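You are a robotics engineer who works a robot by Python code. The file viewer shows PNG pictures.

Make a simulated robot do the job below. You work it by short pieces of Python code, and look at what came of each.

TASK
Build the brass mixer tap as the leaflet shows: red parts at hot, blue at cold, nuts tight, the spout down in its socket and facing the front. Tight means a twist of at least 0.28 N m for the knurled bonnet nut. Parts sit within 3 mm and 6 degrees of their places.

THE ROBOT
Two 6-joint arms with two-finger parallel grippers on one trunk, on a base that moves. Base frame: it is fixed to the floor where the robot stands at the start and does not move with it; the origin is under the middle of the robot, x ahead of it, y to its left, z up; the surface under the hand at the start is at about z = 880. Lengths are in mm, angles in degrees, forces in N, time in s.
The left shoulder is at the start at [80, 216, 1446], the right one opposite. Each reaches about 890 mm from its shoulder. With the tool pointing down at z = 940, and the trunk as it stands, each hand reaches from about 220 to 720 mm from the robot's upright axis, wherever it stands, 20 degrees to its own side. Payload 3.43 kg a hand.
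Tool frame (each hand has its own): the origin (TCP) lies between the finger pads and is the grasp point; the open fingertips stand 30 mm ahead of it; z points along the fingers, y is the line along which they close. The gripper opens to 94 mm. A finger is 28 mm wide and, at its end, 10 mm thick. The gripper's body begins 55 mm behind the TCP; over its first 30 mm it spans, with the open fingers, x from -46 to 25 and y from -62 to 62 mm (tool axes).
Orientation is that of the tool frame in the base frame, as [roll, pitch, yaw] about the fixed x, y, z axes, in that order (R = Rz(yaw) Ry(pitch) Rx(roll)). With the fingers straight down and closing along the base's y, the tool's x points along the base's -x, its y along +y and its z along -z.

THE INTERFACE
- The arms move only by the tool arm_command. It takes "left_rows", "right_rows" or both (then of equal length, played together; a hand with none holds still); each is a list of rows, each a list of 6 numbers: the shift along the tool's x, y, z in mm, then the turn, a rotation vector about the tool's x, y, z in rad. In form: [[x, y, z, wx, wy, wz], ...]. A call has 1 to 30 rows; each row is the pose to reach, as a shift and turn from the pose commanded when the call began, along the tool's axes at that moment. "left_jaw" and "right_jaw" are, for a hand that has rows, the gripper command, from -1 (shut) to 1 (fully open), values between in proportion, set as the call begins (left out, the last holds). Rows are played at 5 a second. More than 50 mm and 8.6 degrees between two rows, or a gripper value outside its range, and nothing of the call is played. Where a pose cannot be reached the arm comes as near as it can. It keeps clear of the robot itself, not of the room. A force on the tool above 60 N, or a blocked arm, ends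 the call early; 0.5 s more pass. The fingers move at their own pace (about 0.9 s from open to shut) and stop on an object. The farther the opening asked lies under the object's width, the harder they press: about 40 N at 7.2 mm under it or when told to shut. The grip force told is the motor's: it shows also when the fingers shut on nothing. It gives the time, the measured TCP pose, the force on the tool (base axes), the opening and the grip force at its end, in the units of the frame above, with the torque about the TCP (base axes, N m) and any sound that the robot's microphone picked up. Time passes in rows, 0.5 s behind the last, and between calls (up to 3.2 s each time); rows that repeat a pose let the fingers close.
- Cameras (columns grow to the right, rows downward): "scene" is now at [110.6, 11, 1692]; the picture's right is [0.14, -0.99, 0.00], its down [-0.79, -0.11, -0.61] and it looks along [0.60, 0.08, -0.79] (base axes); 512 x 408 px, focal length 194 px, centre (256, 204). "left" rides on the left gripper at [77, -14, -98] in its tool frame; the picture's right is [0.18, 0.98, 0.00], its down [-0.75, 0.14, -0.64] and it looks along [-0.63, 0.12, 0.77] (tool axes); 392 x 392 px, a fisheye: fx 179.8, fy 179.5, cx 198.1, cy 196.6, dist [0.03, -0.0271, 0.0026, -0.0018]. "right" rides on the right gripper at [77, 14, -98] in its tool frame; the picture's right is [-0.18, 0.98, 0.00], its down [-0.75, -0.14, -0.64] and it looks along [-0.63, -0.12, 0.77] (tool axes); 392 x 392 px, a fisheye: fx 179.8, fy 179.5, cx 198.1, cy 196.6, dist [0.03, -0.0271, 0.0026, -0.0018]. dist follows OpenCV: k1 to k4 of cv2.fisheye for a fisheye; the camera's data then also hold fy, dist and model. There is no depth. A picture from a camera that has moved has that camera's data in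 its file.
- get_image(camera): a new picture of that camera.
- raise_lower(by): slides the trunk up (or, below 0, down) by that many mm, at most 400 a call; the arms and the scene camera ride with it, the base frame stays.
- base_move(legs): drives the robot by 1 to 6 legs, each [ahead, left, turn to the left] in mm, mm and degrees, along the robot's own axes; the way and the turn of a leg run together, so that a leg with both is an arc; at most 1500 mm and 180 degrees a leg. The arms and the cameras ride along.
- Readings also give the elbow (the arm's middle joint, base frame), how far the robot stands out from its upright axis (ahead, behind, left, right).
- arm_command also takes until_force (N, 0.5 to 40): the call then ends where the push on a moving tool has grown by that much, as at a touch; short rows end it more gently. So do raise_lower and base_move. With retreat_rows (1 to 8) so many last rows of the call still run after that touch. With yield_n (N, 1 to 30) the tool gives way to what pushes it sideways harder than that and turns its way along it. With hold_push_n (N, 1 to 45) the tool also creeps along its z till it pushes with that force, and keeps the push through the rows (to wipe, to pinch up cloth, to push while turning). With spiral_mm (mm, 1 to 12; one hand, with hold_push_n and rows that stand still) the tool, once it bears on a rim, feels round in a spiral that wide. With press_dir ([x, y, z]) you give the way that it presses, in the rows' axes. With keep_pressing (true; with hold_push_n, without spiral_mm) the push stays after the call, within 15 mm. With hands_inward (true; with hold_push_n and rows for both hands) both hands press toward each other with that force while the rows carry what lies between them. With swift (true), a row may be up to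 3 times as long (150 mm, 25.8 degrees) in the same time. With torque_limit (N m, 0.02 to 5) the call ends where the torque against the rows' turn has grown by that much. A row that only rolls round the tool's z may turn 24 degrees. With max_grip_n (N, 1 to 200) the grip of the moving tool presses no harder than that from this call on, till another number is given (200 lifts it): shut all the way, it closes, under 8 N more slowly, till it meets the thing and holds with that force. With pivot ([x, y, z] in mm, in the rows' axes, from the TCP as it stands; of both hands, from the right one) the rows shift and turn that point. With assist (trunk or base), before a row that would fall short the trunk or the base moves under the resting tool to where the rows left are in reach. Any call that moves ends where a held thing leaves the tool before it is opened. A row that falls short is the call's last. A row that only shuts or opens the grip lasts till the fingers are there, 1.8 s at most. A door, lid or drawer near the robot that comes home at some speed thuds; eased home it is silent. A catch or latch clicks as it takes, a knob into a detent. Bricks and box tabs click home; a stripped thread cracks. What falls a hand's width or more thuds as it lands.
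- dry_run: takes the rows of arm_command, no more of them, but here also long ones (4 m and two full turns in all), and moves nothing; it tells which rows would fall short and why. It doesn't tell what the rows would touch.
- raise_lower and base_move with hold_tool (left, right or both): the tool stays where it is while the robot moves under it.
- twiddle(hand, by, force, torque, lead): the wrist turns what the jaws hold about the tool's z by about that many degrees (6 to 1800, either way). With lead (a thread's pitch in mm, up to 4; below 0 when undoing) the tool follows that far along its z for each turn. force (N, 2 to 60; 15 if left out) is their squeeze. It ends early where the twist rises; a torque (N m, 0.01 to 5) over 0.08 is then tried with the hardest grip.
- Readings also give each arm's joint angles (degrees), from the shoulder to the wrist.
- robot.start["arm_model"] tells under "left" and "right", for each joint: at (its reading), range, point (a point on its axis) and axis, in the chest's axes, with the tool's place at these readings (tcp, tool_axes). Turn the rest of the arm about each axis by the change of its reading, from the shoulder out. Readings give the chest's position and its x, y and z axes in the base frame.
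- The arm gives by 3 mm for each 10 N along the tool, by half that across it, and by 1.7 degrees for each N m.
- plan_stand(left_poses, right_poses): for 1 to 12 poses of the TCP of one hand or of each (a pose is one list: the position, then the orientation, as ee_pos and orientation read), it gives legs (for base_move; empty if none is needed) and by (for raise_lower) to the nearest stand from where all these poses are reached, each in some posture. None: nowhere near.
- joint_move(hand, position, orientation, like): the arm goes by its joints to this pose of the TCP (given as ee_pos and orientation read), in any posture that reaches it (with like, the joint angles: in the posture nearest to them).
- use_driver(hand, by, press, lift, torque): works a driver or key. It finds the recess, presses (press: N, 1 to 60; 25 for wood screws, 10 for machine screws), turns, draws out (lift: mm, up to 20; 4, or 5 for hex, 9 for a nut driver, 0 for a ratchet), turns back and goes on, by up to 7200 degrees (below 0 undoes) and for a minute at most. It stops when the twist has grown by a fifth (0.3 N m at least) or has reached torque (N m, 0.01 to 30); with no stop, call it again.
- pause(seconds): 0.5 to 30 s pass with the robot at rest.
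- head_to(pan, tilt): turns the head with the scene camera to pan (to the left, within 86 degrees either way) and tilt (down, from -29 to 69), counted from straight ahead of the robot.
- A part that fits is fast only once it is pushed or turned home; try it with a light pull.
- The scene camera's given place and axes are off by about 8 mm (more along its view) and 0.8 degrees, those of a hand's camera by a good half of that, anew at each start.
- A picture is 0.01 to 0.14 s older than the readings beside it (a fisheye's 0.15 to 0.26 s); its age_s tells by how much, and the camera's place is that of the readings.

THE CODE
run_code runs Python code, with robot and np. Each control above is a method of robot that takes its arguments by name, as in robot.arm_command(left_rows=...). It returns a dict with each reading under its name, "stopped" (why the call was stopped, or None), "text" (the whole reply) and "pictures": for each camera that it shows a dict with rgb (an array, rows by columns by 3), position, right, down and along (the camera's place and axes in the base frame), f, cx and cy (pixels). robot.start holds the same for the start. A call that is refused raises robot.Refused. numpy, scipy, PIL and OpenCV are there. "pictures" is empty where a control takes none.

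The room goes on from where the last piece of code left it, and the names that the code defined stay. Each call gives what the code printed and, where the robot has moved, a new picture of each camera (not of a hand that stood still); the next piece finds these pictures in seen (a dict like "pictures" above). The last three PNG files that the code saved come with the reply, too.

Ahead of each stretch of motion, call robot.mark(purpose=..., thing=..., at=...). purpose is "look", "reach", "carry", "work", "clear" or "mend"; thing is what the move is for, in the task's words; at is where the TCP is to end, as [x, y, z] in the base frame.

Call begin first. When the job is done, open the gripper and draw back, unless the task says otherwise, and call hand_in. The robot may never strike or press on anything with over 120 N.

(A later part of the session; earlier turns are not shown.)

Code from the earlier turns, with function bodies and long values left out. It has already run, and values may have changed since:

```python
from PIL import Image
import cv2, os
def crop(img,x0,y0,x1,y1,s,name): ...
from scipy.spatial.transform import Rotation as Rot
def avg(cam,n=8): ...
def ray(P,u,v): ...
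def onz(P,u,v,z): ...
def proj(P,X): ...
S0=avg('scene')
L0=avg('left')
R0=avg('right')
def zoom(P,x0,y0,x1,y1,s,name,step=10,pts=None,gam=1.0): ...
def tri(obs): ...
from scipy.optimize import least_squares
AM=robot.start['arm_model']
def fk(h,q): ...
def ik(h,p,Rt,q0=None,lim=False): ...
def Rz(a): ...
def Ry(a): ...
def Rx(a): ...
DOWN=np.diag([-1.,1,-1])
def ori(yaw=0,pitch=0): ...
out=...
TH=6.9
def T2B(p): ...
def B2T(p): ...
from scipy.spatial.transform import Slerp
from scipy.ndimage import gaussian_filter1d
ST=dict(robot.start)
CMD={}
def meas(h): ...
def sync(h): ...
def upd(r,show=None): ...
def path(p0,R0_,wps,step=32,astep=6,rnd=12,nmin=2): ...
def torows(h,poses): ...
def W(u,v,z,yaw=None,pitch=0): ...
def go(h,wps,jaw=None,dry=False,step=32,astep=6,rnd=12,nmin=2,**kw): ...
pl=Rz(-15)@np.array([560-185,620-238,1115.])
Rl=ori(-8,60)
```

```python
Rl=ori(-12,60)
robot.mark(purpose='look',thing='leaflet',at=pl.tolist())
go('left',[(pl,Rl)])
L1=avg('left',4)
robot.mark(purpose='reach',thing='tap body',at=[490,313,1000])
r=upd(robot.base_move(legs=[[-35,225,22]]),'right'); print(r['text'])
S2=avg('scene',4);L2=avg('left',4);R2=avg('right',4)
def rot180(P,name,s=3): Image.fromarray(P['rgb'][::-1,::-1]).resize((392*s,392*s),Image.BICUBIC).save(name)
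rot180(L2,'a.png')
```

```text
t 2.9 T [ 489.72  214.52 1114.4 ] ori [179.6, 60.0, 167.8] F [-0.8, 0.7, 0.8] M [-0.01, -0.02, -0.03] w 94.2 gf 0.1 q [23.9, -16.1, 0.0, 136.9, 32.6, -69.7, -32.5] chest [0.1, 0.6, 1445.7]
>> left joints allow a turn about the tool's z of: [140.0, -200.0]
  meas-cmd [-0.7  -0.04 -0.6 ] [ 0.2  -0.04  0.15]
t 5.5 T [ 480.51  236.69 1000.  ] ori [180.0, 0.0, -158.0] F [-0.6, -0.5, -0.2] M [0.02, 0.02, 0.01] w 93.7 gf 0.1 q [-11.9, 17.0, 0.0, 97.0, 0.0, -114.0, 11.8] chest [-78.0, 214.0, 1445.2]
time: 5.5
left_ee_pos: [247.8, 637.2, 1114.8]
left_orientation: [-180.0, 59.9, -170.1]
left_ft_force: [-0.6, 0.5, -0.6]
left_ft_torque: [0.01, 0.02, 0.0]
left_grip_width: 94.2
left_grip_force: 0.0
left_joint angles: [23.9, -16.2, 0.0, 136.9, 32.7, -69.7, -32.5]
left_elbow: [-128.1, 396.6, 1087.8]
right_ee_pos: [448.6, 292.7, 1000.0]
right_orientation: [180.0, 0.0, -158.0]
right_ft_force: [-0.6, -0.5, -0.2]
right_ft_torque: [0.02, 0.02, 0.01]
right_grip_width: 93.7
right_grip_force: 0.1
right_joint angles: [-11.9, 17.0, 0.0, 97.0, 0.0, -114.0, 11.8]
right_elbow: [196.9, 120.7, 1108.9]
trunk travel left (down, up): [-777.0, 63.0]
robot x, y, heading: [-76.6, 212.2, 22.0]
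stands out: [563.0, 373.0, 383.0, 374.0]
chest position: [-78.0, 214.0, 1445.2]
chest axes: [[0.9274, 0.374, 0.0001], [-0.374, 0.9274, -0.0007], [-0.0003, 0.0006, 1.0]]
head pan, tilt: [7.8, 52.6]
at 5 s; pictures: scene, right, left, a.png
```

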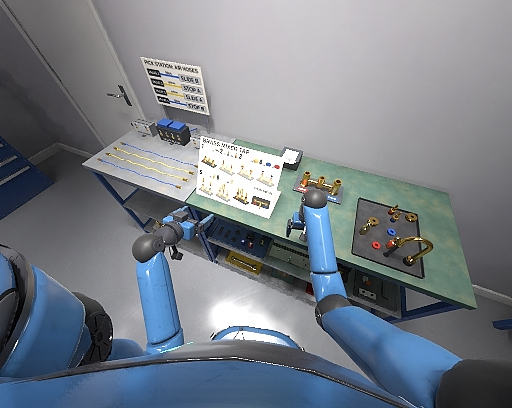

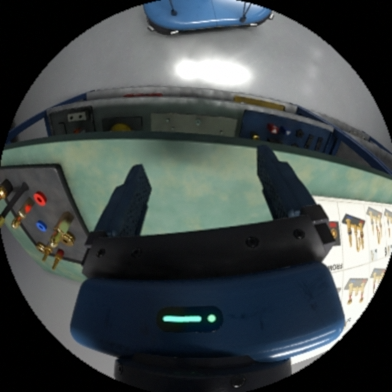

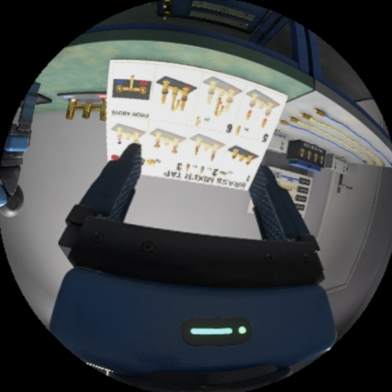

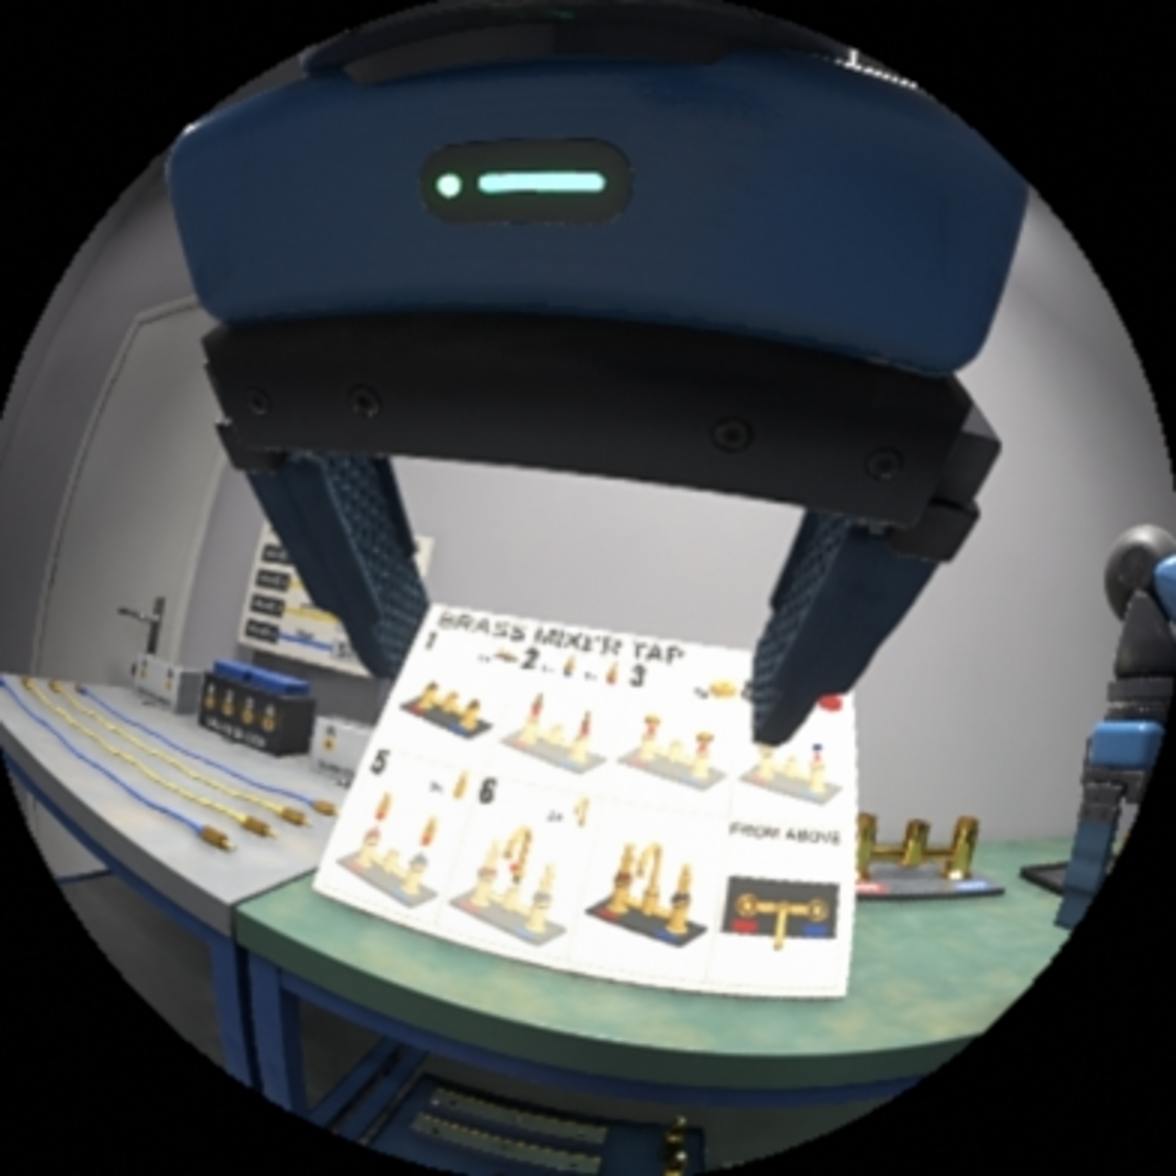

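```python
zoom(R2,100,0,330,160,5,'a.png',10,gam=.7)
zoom(S2,280,160,450,290,7,'b.png',10,gam=.8)
zoom(L1,80,60,300,240,5,'c.png',10)
```

```text
at 5 s; pictures: a.png, b.png, c.png
```

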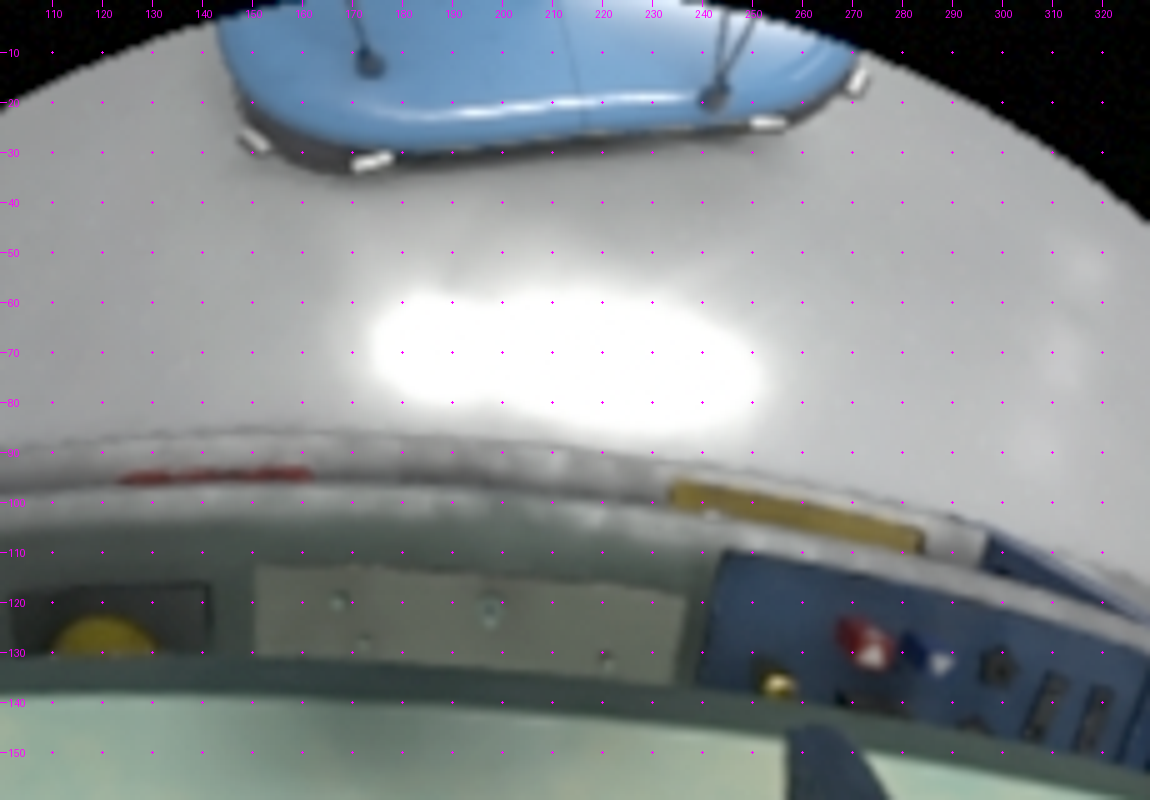

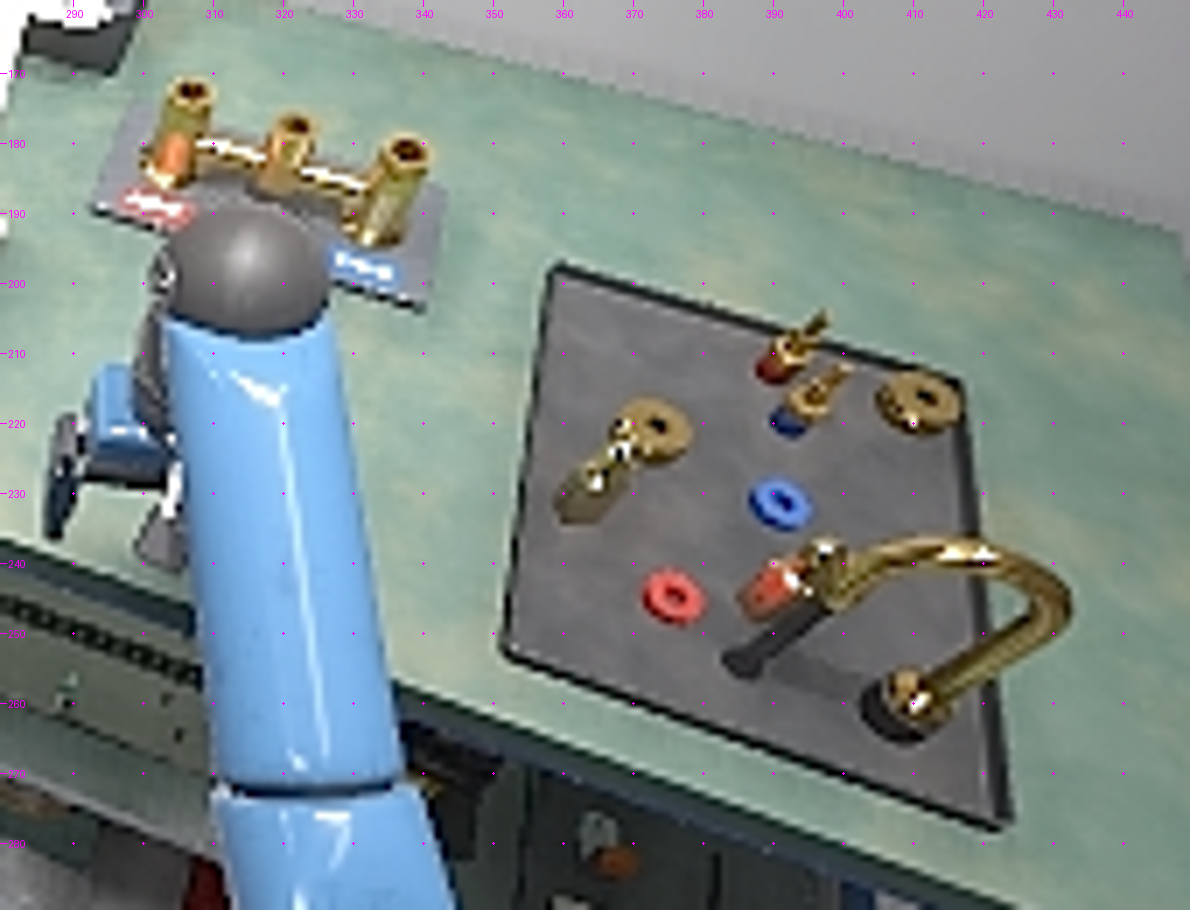

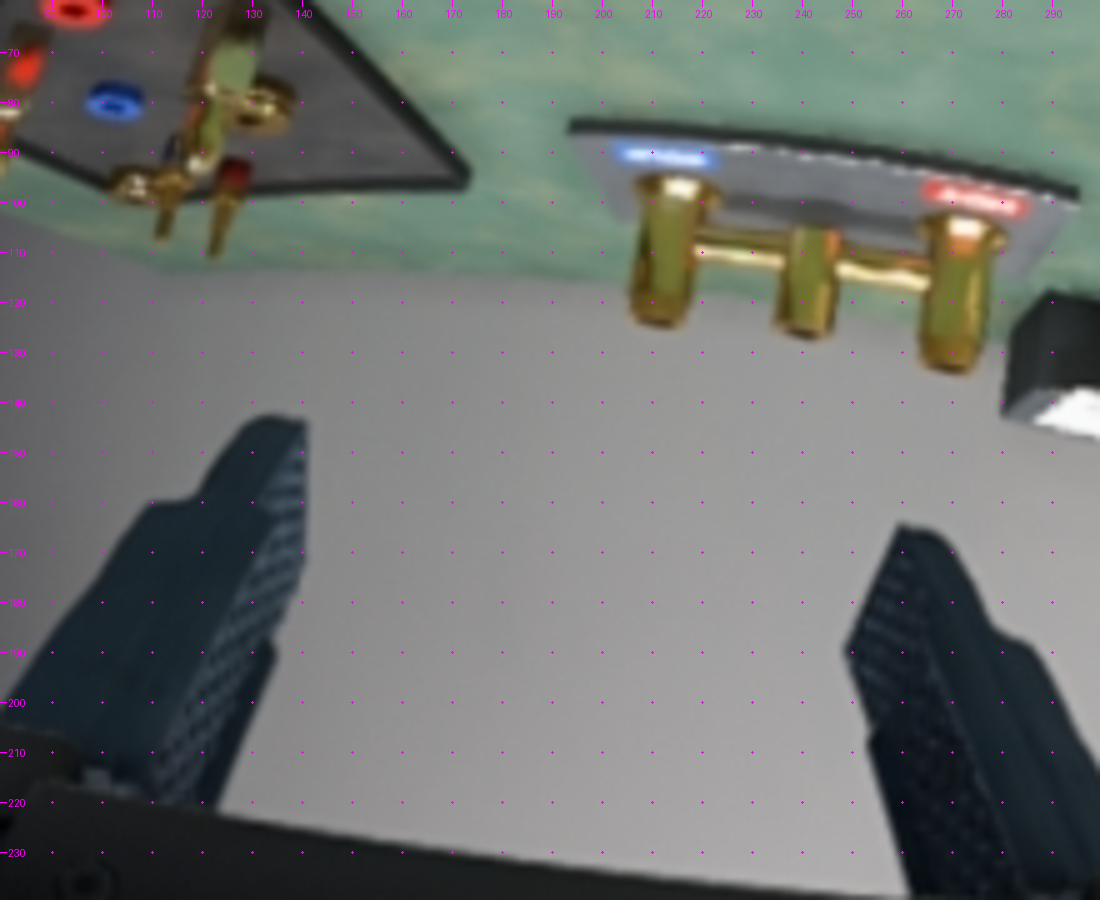

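```python
b=[B2T(onz(R2,u,v,185)) for u,v in [(152,31),(160,33.5),(168,34.5),(176,34)]]; s=[B2T(onz(R2,u,v,109)) for u,v in [(150,85.5),(180,86.5)]]
print(b,s, [B2T(onz(R2,u,v,880)) for u,v in [(150,138.5),(220,143)]])
gap=min(x[0] for x in s)-max(x[0] for x in b); print(gap)
if gap>250:
    robot.mark(purpose='reach',thing='tap body',at=T2B([710,255,1000]).tolist())
    r=upd(robot.base_move(legs=[[226,-43,0]]),'right'); print(r['text'])
    sync('left');sync('right')
    S3=avg('scene',4);L3=avg('left',6);R3=avg('right',4)
    rot180(L3,'a.png')
```

```text
[array([197.25,   4.87, 185.  ]), array([213.73,  43.47, 185.  ]), array([220.69,  80.92, 185.  ]), array([218.46, 117.32, 185.  ])] [array([489.15, -14.42, 109.  ]), array([493.86, 144.54, 109.  ])] [array([489.48, 175.18, 880.  ]), array([490.26, 266.31, 880.  ])]
268.4654027878413
t 8.1 T [710.18 252.51 999.8 ] ori [180.0, 0.0, -158.1] F [0.1, 0.4, 0.1] M [0.02, -0.03, -0.01] w 93.7 gf 0.0 q [-11.9, 17.0, 0.0, 97.0, 0.0, -114.0, 11.8] chest [146.9, 257.7, 1445.8]
time: 8.1
left_ee_pos: [473.9, 681.0, 1116.0]
left_orientation: [179.9, 59.9, -170.1]
left_ft_force: [-0.8, -0.1, 0.6]
left_ft_torque: [0.0, -0.03, 0.0]
left_grip_width: 94.2
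left_grip_force: 0.1
left_joint angles: [23.9, -16.2, 0.0, 136.9, 32.6, -69.7, -32.5]
left_elbow: [94.6, 439.0, 1086.9]
right_ee_pos: [674.7, 336.0, 999.8]
right_orientation: [180.0, 0.0, -158.1]
right_ft_force: [0.1, 0.4, 0.1]
right_ft_torque: [0.02, -0.03, -0.01]
right_grip_width: 93.7
right_grip_force: 0.0
right_joint angles: [-11.9, 17.0, 0.0, 97.0, 0.0, -114.0, 11.8]
right_elbow: [421.4, 166.6, 1111.1]
trunk travel left (down, up): [-777.0, 63.0]
robot x, y, heading: [148.0, 255.8, 22.3]
stands out: [562.0, 376.0, 376.0, 356.0]
chest position: [146.9, 257.7, 1445.8]
chest axes: [[0.9276, 0.3736, 0.0009], [-0.3736, 0.9276, -0.0004], [-0.001, 0.0, 1.0]]
head pan, tilt: [7.8, 52.6]
at 8 s; pictures: scene, right, left, a.png
```

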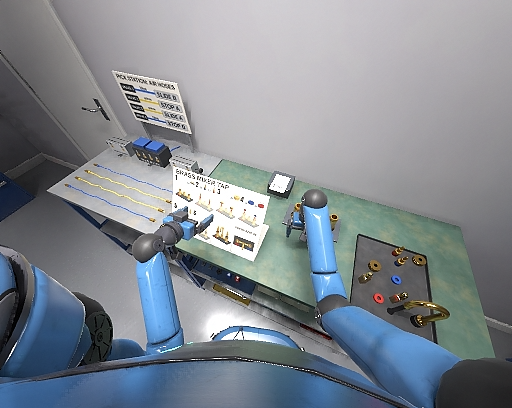

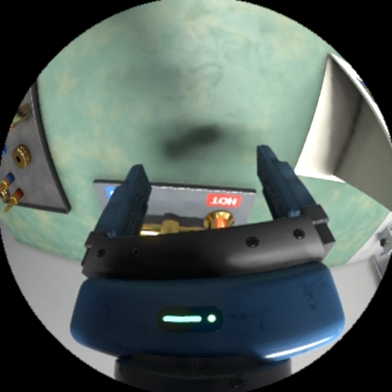

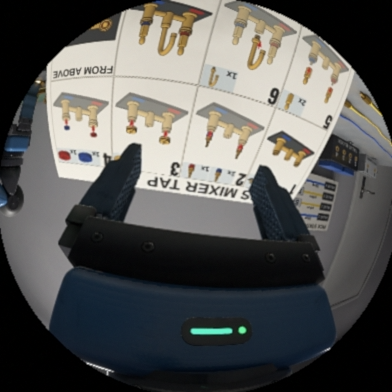

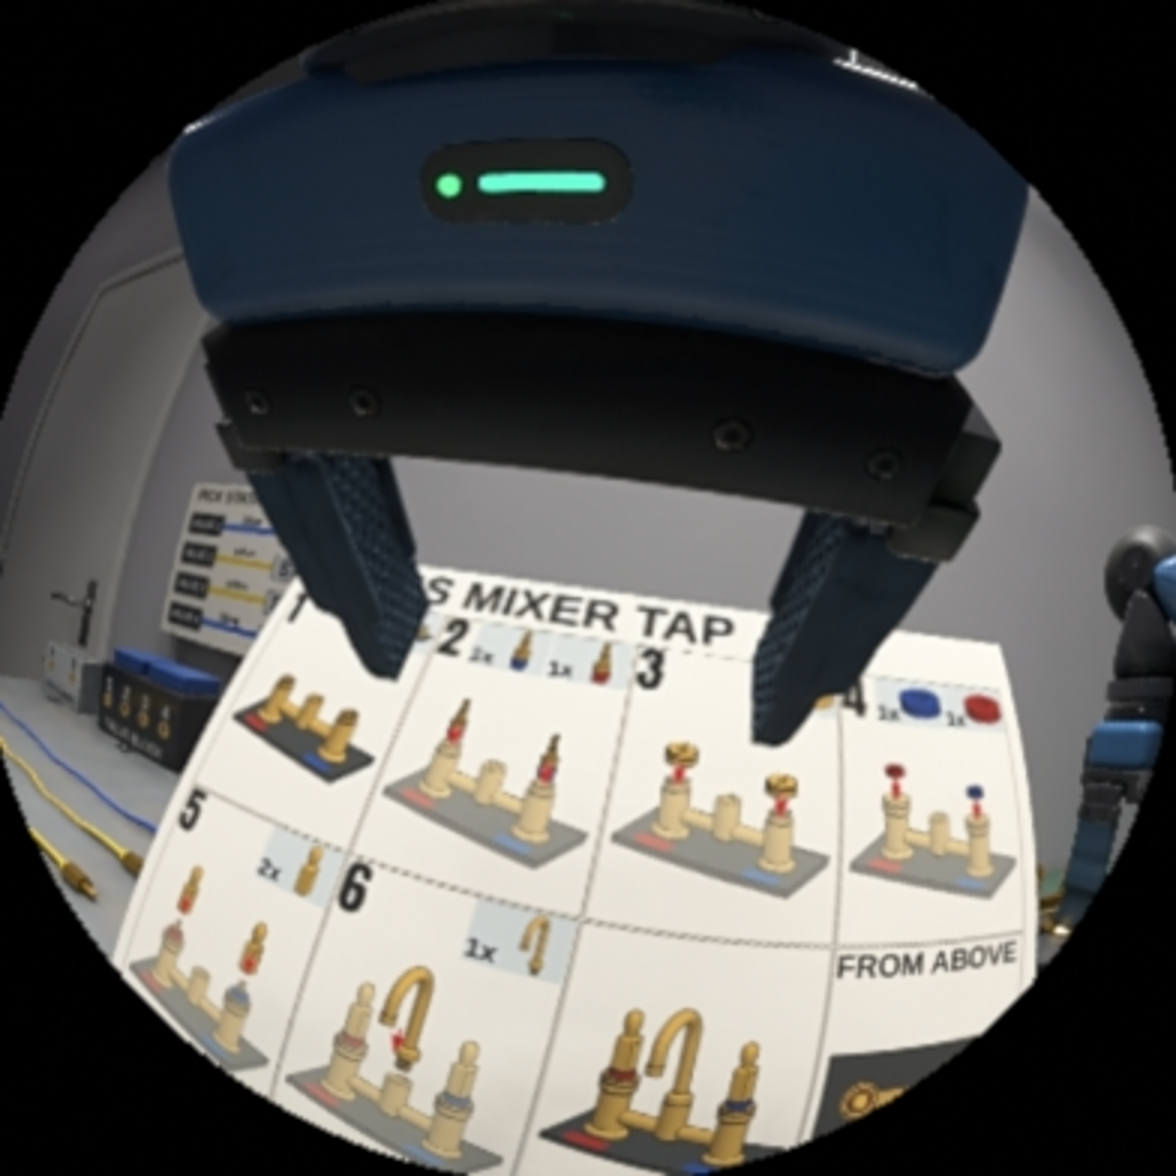

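```python
def view(P,target,fov_mm,name,size=900,up=(0,0,1),pts=None,gam=1.0,ret=False):
    o=np.array(P['position']); a=np.array(target,float)-o; D=np.linalg.norm(a); a/=D
    r=np.cross(a,np.array(up,float)); r/=np.linalg.norm(r); d=np.cross(a,r)
    g=(np.arange(size)-(size-1)/2)/size*fov_mm; X,Y=np.meshgrid(g,g)
    Q=o+a*D+X.reshape(-1,1)*r+Y.reshape(-1,1)*d
    uv=proj(P,Q).astype(np.float32).reshape(size,size,2)
    im=cv2.remap(P['rgb'],uv[...,0],uv[...,1],cv2.INTER_LANCZOS4)
    if gam!=1: im=(255*(im/255.)**gam).astype(np.uint8)
    if pts is not None:
        for p in pts:
            q=np.array(p)-o; s=D/(q@a)*size/fov_mm
            cv2.circle(im,(int(round(q@r*s+(size-1)/2)),int(round(q@d*s+(size-1)/2))),1,(0,255,255),-1)
    if ret: return im
    Image.fromarray(im).save(name)
L3=avg('left',16)
view(L3,T2B([608,630,950]),240,'a.png',1100)
view(L3,T2B([680,640,1065]),240,'b.png',1100)
view(L3,T2B([615,775,965]),170,'c.png',800)
```

```text
at 8 s; pictures: a.png, b.png, c.png
```

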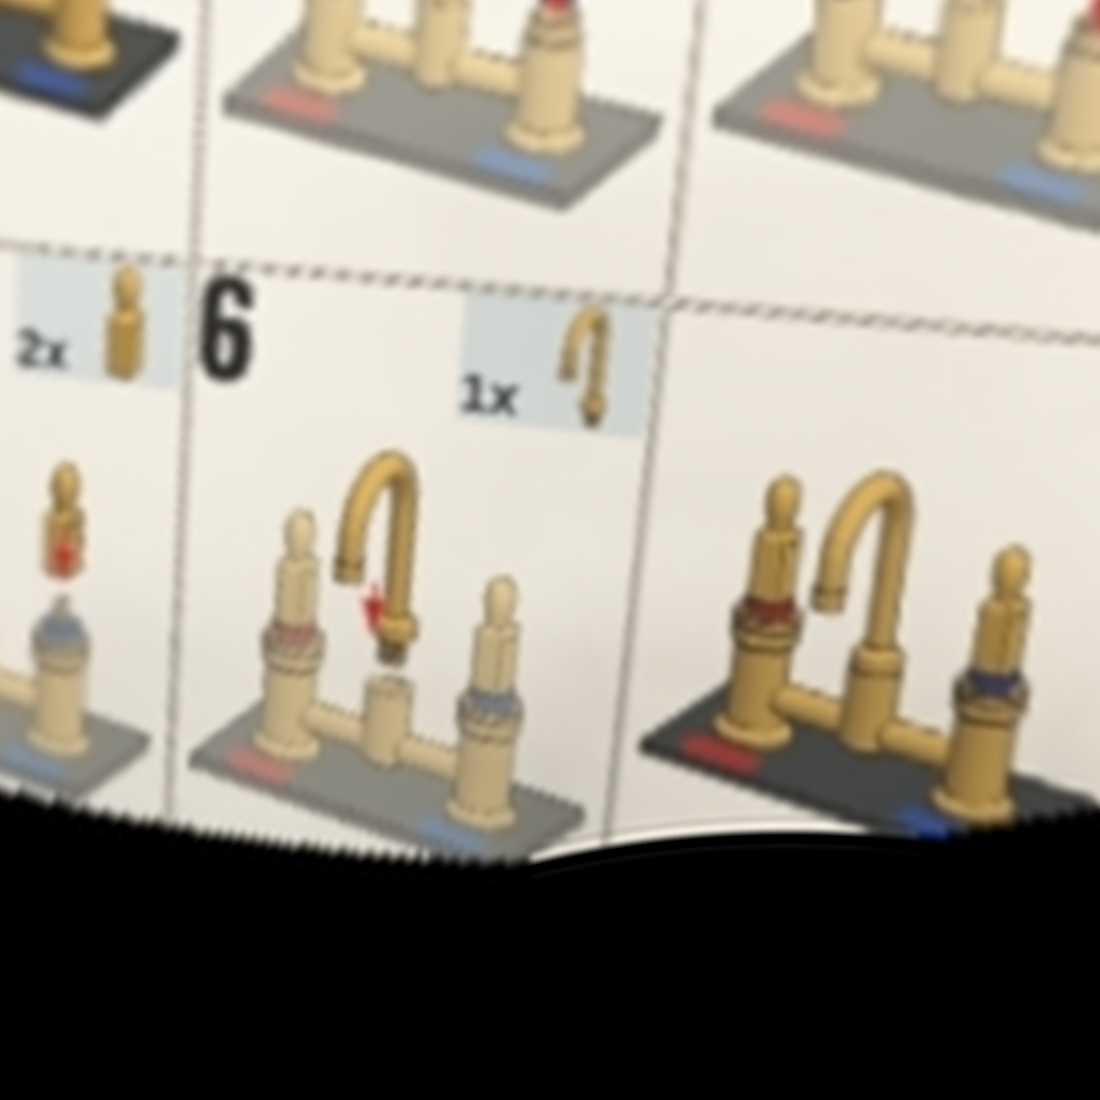

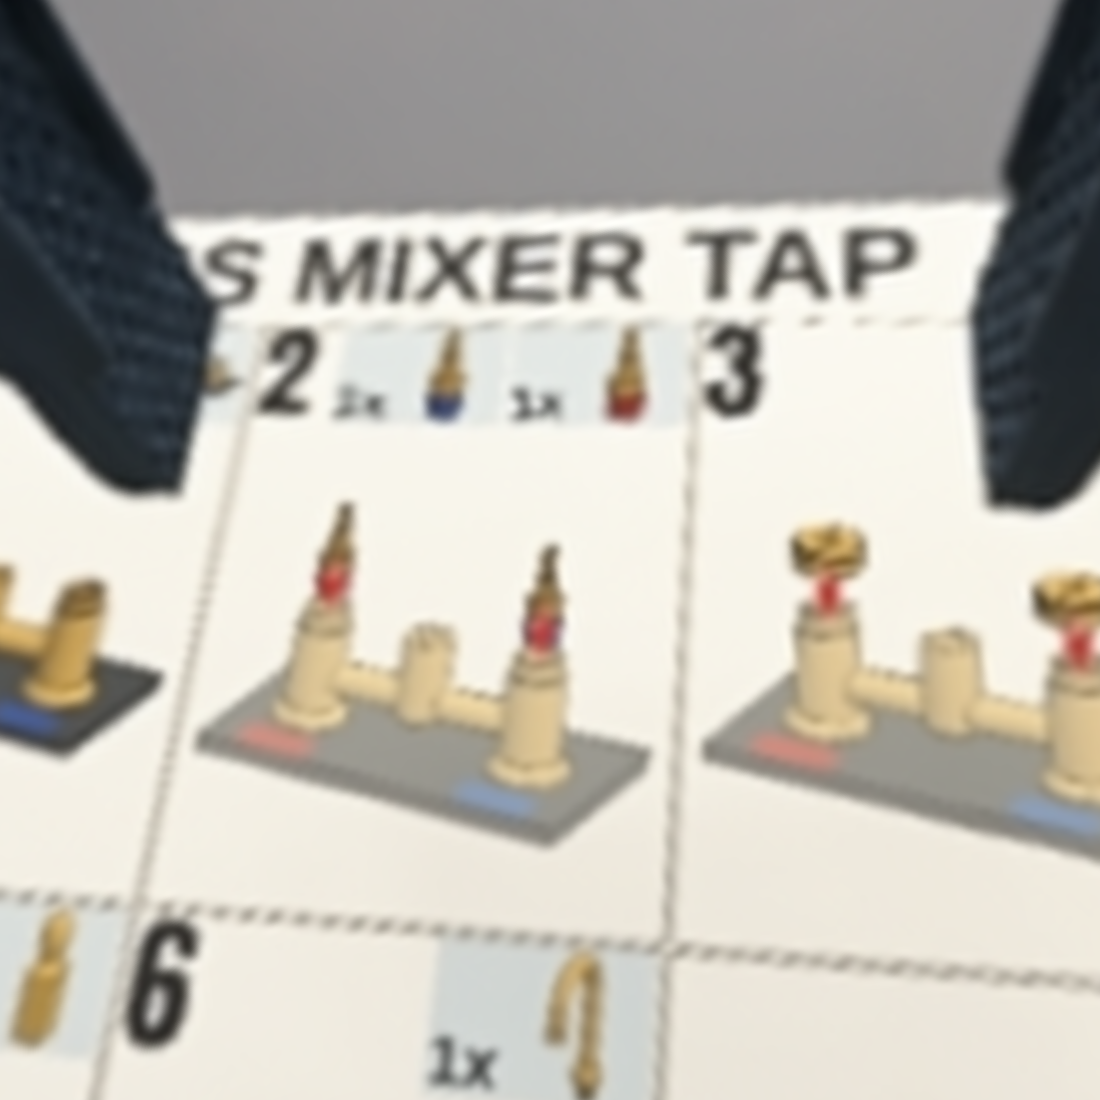

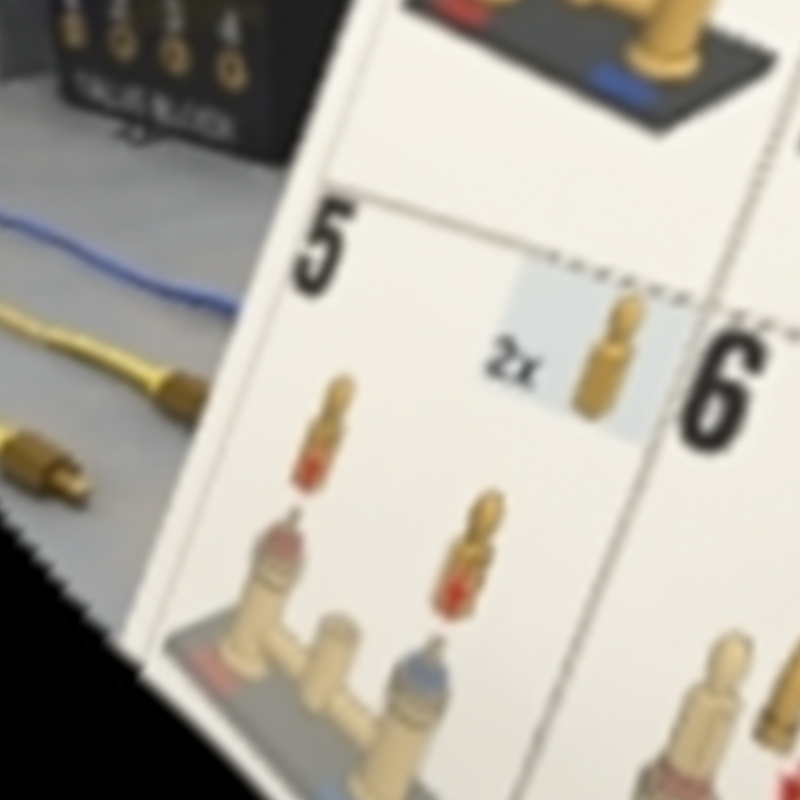

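```python
zoom(S3,340,225,460,345,9,'a.png',10,gam=.8)
zoom(R3,0,80,130,240,7,'b.png',10,gam=.7)
zoom(R3,80,130,340,290,5,'c.png',10,gam=.55)
for P in (R0,R2,R3): print(P['position'],np.round(P['right'],4).tolist(),np.round(P['along'],4).tolist(),P['dist'].tolist())
p,R=meas('right'); print(R.T@(R3['position']-p),(R.T@np.stack([R3['right'],R3['down'],R3['along']],1)).round(4).tolist())
print(R3['f'],R3['fy'],R3['cx'],R3['cy'])
```

```text
[ 439.8 -108.9 1097.4] [0.1831, 0.9831, -0.0001] [0.631, -0.1176, -0.7668] [0.03, -0.0271, 0.0026, -0.0018]
[ 370.6  277.5 1097.6] [-0.196, 0.9806, 0.0002] [0.6295, 0.1259, -0.7667] [0.03, -0.0271, 0.0026, -0.0018]
[ 596.1  320.1 1098.3] [-0.1939, 0.981, -0.0016] [0.6308, 0.1233, -0.7661] [0.03, -0.0271, 0.0026, -0.0018]
[ 78.86  14.56 -98.5 ] [[-0.186, -0.753, -0.6313], [0.9825, -0.1415, -0.1209], [0.0016, -0.6427, 0.7661]]
179.8 179.5 198.1 196.6
at 8 s; pictures: a.png, b.png, c.png
```

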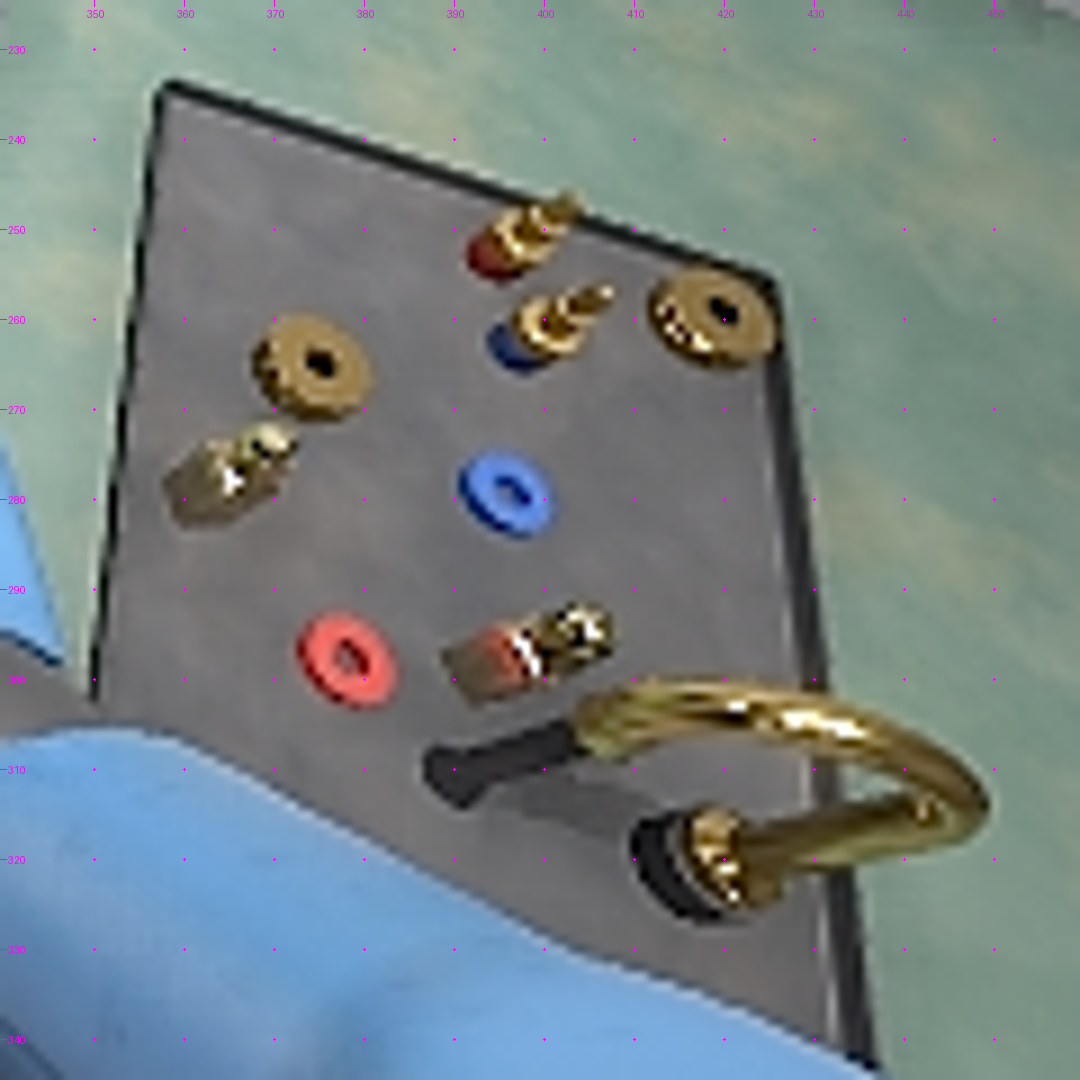

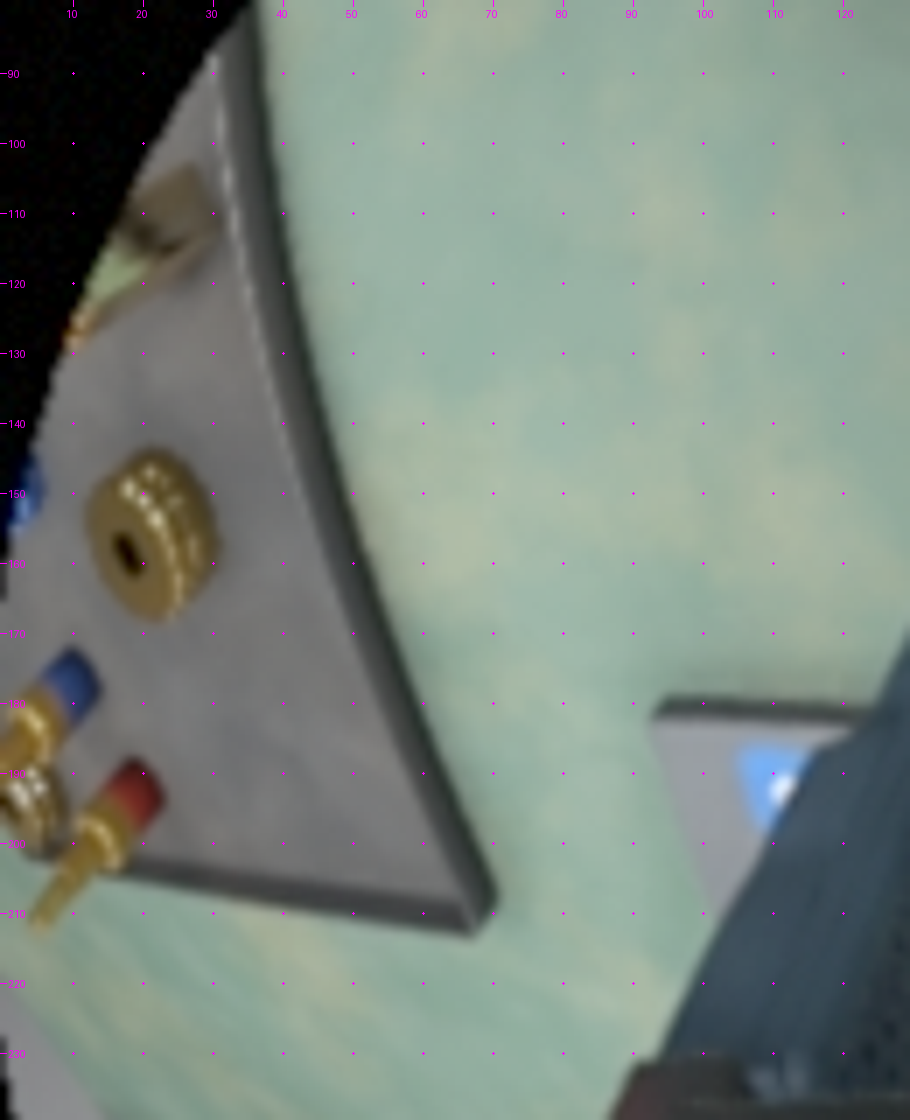

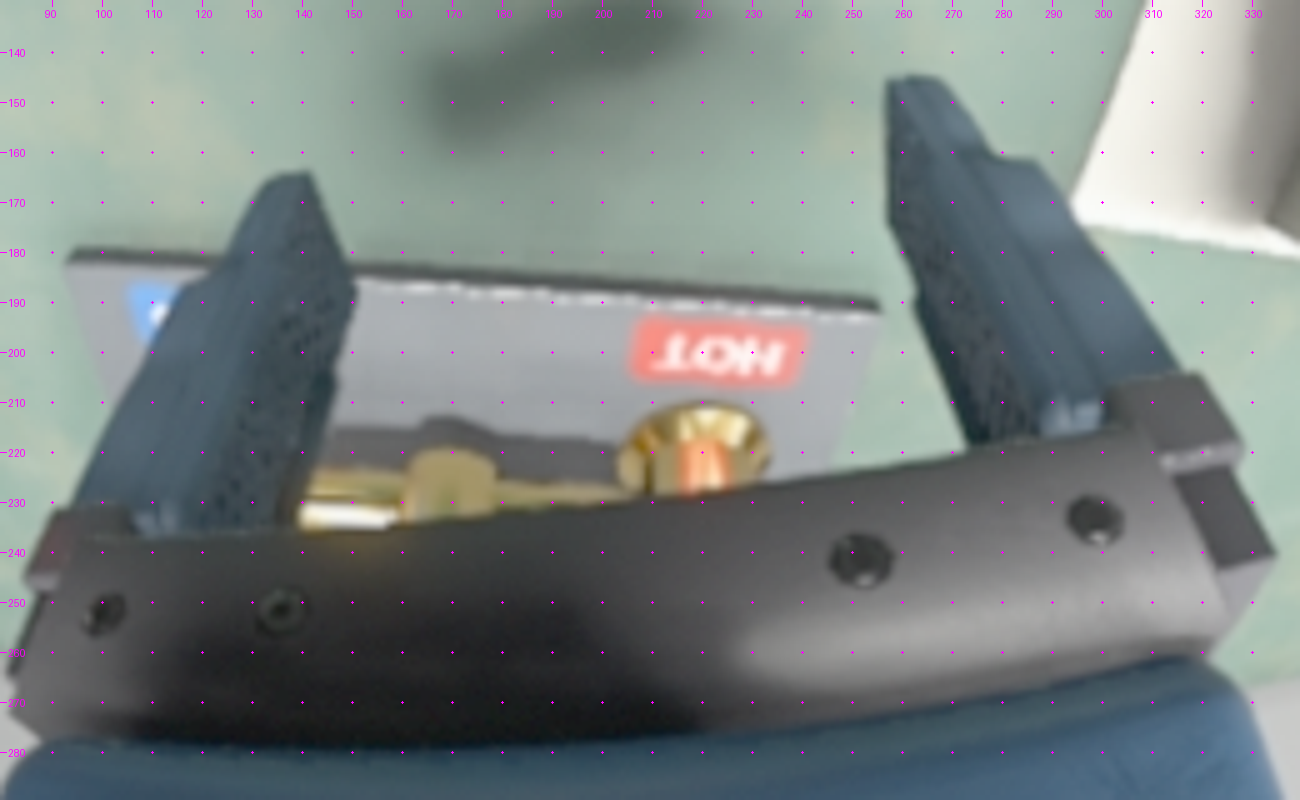

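```python
def tt(n,obs):
    X,res=tri(obs); print(n,B2T(X),np.array(res).round(1).tolist()); return X
tt('redstem',[(S0,284.5,181),(S2,397,204.7),(S3,403,247),(R3,5,211),(L1,122.5,110)])
tt('bluestem',[(S0,287.2,187.3),(S2,400.3,212.2),(S3,406.5,257.3),(L1,112,106.5)])
tt('nut1',[(S0,269.2,199.6),(S2,373.5,220.3),(S3,375,264.8),(R3,17.5,158.5),(L1,132,82)])
tt('nut2',[(S0,300,186),(S2,411.8,216.4),(S3,420,259.2)])
tt('blue',[(S0,285.3,204.6),(S2,391.3,231),(S3,396.3,279),(L1,102.5,80.7)])
tt('red',[(S0,274,221),(S2,376,244.3),(S3,378.4,297.6),(L0,58.5,181.3)])
tt('h1 ball',[(S0,261.5,205.3),(S2,368.8,221.8),(S3,369.7,274),(L1,119,92)])
tt('h2 ball',[(S2,397.2,238.8),(S3,404.5,294.5),(L0,25,213)])
tt('hot',[(S0,199.6,172.8),(S2,306.7,172.5),(L1,269.5,132.5)])
tt('mid',[(S0,214.8,173.5),(S2,322,177.7),(L1,240.5,125.8)])
tt('cold',[(S0,229.6,173),(S2,337.7,181),(L1,211.5,123.3)])
tt('spout top',[(S0,296,206.5),(S2,418,238.5),(S3,429,304)])
tt('spout tip',[(S0,284.5,215.5),(S2,398,244),(S3,406.5,305)])
tt('plate cold corner',[(R3,92.5,182),(L1,193,86),(S2,340.3,203.3),(S0,239,193)])
tt('plate hot corner',[(R3,255.5,192),(L1,295.5,99.5),(S2,292.3,189),(S0,191.7,192.5)])
```

```text
redstem [ 828.96 -144.57  952.12] [[0.5, 0.5], [-0.1, 0.7], [-0.7, 0.6], [1.2, 2.2], [0.0, 1.6]]
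bluestem [ 791.17 -157.71  948.74] [[0.8, -0.0], [-0.6, 0.5], [-0.8, -0.0], [0.5, 1.1]]
nut1 [735.43 -62.77 904.08] [[0.3, 1.3], [-0.5, 0.1], [-0.6, 0.1], [1.8, 2.8], [-1.9, 2.5]]
nut2 [ 826.46 -229.93  916.79] [[0.1, 0.6], [0.3, -0.7], [-0.1, 0.0]]
blue [ 715.06 -148.32  893.36] [[0.8, 0.9], [-0.3, 0.0], [-0.7, -0.4], [0.5, 1.4]]
red [608.   -81.78 903.36] [[0.2, 0.9], [0.0, 0.1], [-0.2, 0.2], [0.2, 3.3]]
h1 ball [660.17 -21.49 963.98] [[0.4, 0.1], [-0.1, 1.5], [-0.3, -0.8], [1.2, 1.9]]
h2 ball [ 629.  -139.6  960.2] [[0.5, 0.3], [-0.3, 0.6], [0.8, 1.6]]
hot [866.82 306.97 969.11] [[0.8, 0.4], [0.1, -0.2], [1.3, 0.7]]
mid [863.   224.52 966.56] [[0.9, 0.7], [-0.1, -0.4], [1.2, 1.0]]
cold [863.4  144.69 971.23] [[0.9, 0.7], [-0.0, -0.1], [1.5, 1.3]]
spout top [ 590.59 -159.46 1048.61] [[-0.2, 0.4], [-0.2, 0.0], [0.9, -0.4]]
spout tip [ 577.07 -118.6  1002.52] [[0.3, 0.3], [0.4, -0.8], [-0.9, 0.4]]
plate cold corner [785.13  96.03 897.06] [[1.0, 1.8], [0.7, 2.0], [-0.1, 0.3], [0.6, 1.1]]
plate hot corner [797.86 354.17 884.45] [[2.6, 2.7], [0.8, 0.4], [0.1, 0.1], [1.2, 0.7]]
at 8 s; pictures: none, as the robot has not moved
```

```python
V={}
def snap(n,k=6,scene=False):
    P=avg('right',k); P['meas']=meas('right'); P['cmd']=CMD['right']; P['q']=list(ST['right_joint angles']); P['chest']=list(ST['chest position']); P['cax']=np.array(ST['chest axes']); P['w']=ST['right_grip_width']; V[n]=P
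    if scene: V['s_'+n]=avg('scene',3)
    return P
robot.mark(purpose='reach',thing='blue cartridge',at=T2B([790,-157,940]).tolist())
go('right',[W(725,150,1035),W(755,-10,1045,5)],jaw=70)
snap('a1',scene=True)
go('right',[W(782,-157,1020,0)],jaw=46)
snap('a2',scene=True)
zoom(V['a1'],20,20,392,260,3,'a.png',20,gam=.75)
zoom(V['a2'],60,10,340,250,4,'b.png',20,gam=.75)
```

```text
t 9.3 T [ 713.4   232.48 1004.2 ] ori [180.0, 0.0, -158.1] F [0.7, -0.6, 0.3] M [0.01, 0.03, 0.03] w 70.0 gf 0.1 q [-9.4, 16.4, 0.0, 98.9, 0.0, -115.3, 9.4] chest [148.5, 257.4, 1445.1]
>> right hand out of reach, approached as far as the arm can: row 2 (row 2: joint 5 at its end (1 is at the shoulder); short by 9.0 mm and 0.0 degrees)
>> right joints allow a turn about the tool's z of: [160.0, -180.0]
  meas-cmd [-41.6  242.48 -40.8 ] [ 0.  0. 10.]
t 10.9 T [765.79  92.77 980.1 ] ori [179.8, 0.1, -163.0] F [-0.4, -0.1, -0.5] M [0.01, -0.01, -0.03] w 45.9 gf 0.0 q [9.8, 17.4, 0.0, 92.7, 0.2, -109.9, -4.8] chest [148.8, 257.1, 1445.1]
>> right joints allow a turn about the tool's z of: [170.0, -160.0]
  meas-cmd [-16.21 249.77 -39.9 ] [ 0.22 -0.06 10.1 ]
at 11 s; pictures: scene, right, a.png, b.png
```

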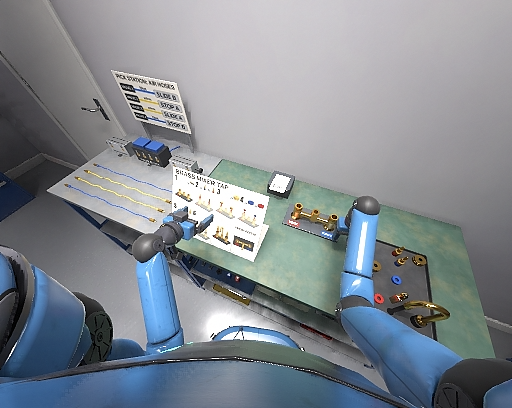

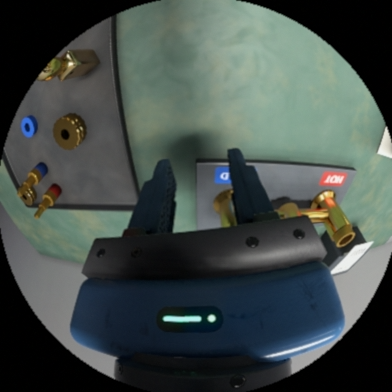

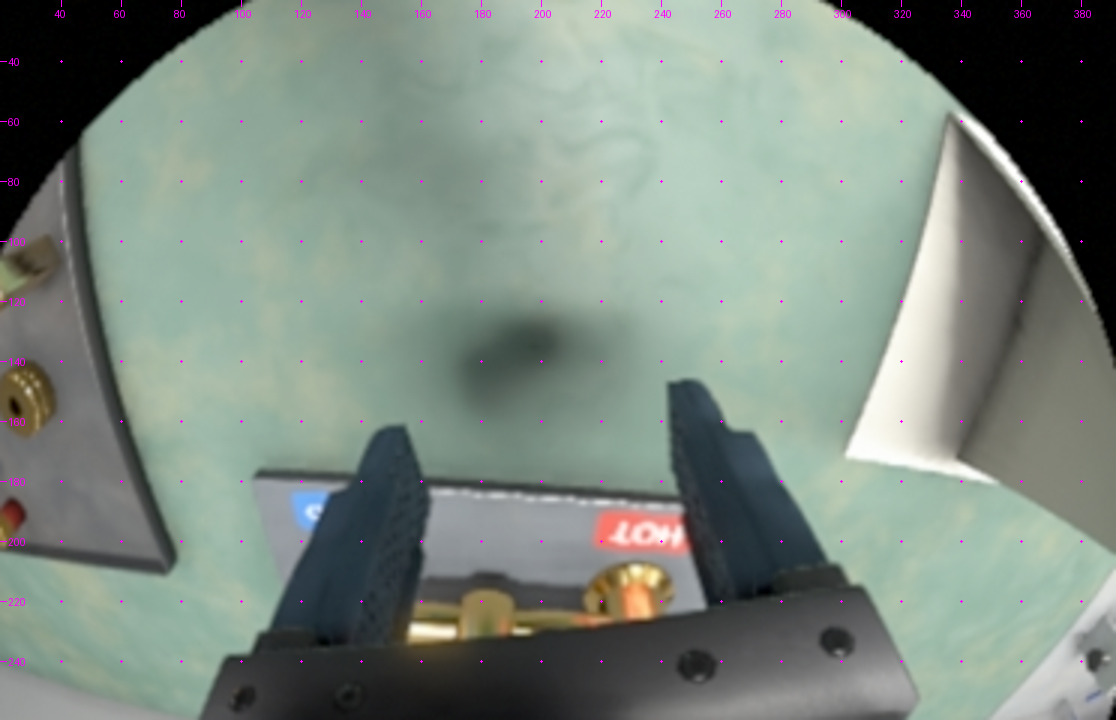

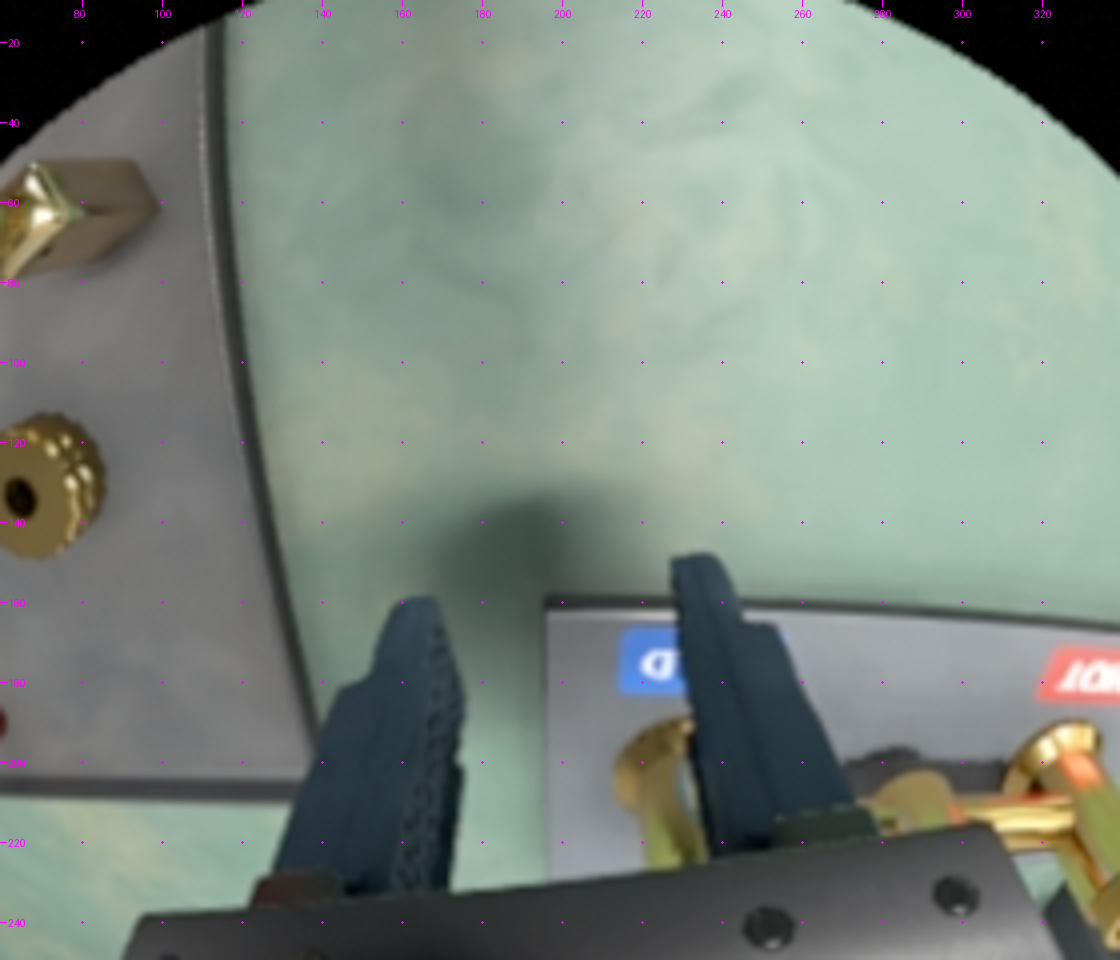

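```python
sync('right'); V['a1']['cmd']=V['a1']['meas']; V['a2']['cmd']=V['a2']['meas']
class Short(Exception): pass
def play(h,poses,jaw=None,dry=False,check=True,**kw):
    rows=torows(h,poses)
    if check or dry:
        t=robot.dry_run(**{h+'_rows':rows})['text']
        if dry: print(len(rows),t); return poses
        if 'every row is in reach' not in t: raise Short(t)
    a={h+'_rows':rows}
    if jaw is not None: a[h+'_jaw']=float(np.clip(jaw/47.-1,-1,1))
    r=upd(robot.arm_command(**a,**kw),h)
    p,R=meas(h); dev=B2T(p-poses[-1][0]); ang=np.degrees(Rot.from_matrix(R@poses[-1][1].T).as_rotvec()); print('  meas-cmd',dev,ang)
    soft=any(k in kw for k in ('hold_push_n','yield_n','until_force','torque_limit'))
    if r['stopped'] or 'out of reach' in r['text'] or np.linalg.norm(dev)>4 or any(k in kw for k in ('hold_push_n','yield_n')):
        sync(h)
        if not soft: raise Short('move did not end as planned')
    else: CMD[h]=poses[-1]
    return r
def go(h,wps,jaw=None,dry=False,step=32,astep=6,rnd=12,nmin=2,**kw):
    return play(h,path(*CMD[h],wps,step,astep,rnd,nmin),jaw,dry,**kw)
def qof(p,R,dz=0,q0=None):
    C=np.array(ST['chest axes']); c=np.array(ST['chest position'])+[0,0,dz]
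    return ik('right',C@(p-c),C@R,q0 if q0 is not None else ST['right_joint angles'])
for r_ in (380,420,460,480,500,520,560,600,620):
    print(r_,[z for z in range(860,1200,5) if qof(*W(310+r_,50,z,0))[1]][::1][0],[z for z in range(860,1200,5) if qof(*W(310+r_,50,z,0))[1]][-1])
go('right',[W(775,40,1010),W(782,-157,1025,0)],dry=True);
```

```text
380 860 980
420 860 995
460 860 1010
480 860 1020
500 860 1030
520 860 1045
560 860 1080
600 910 1125
620 945 1155
10 every row is in reach
at 11 s; pictures: scene
```

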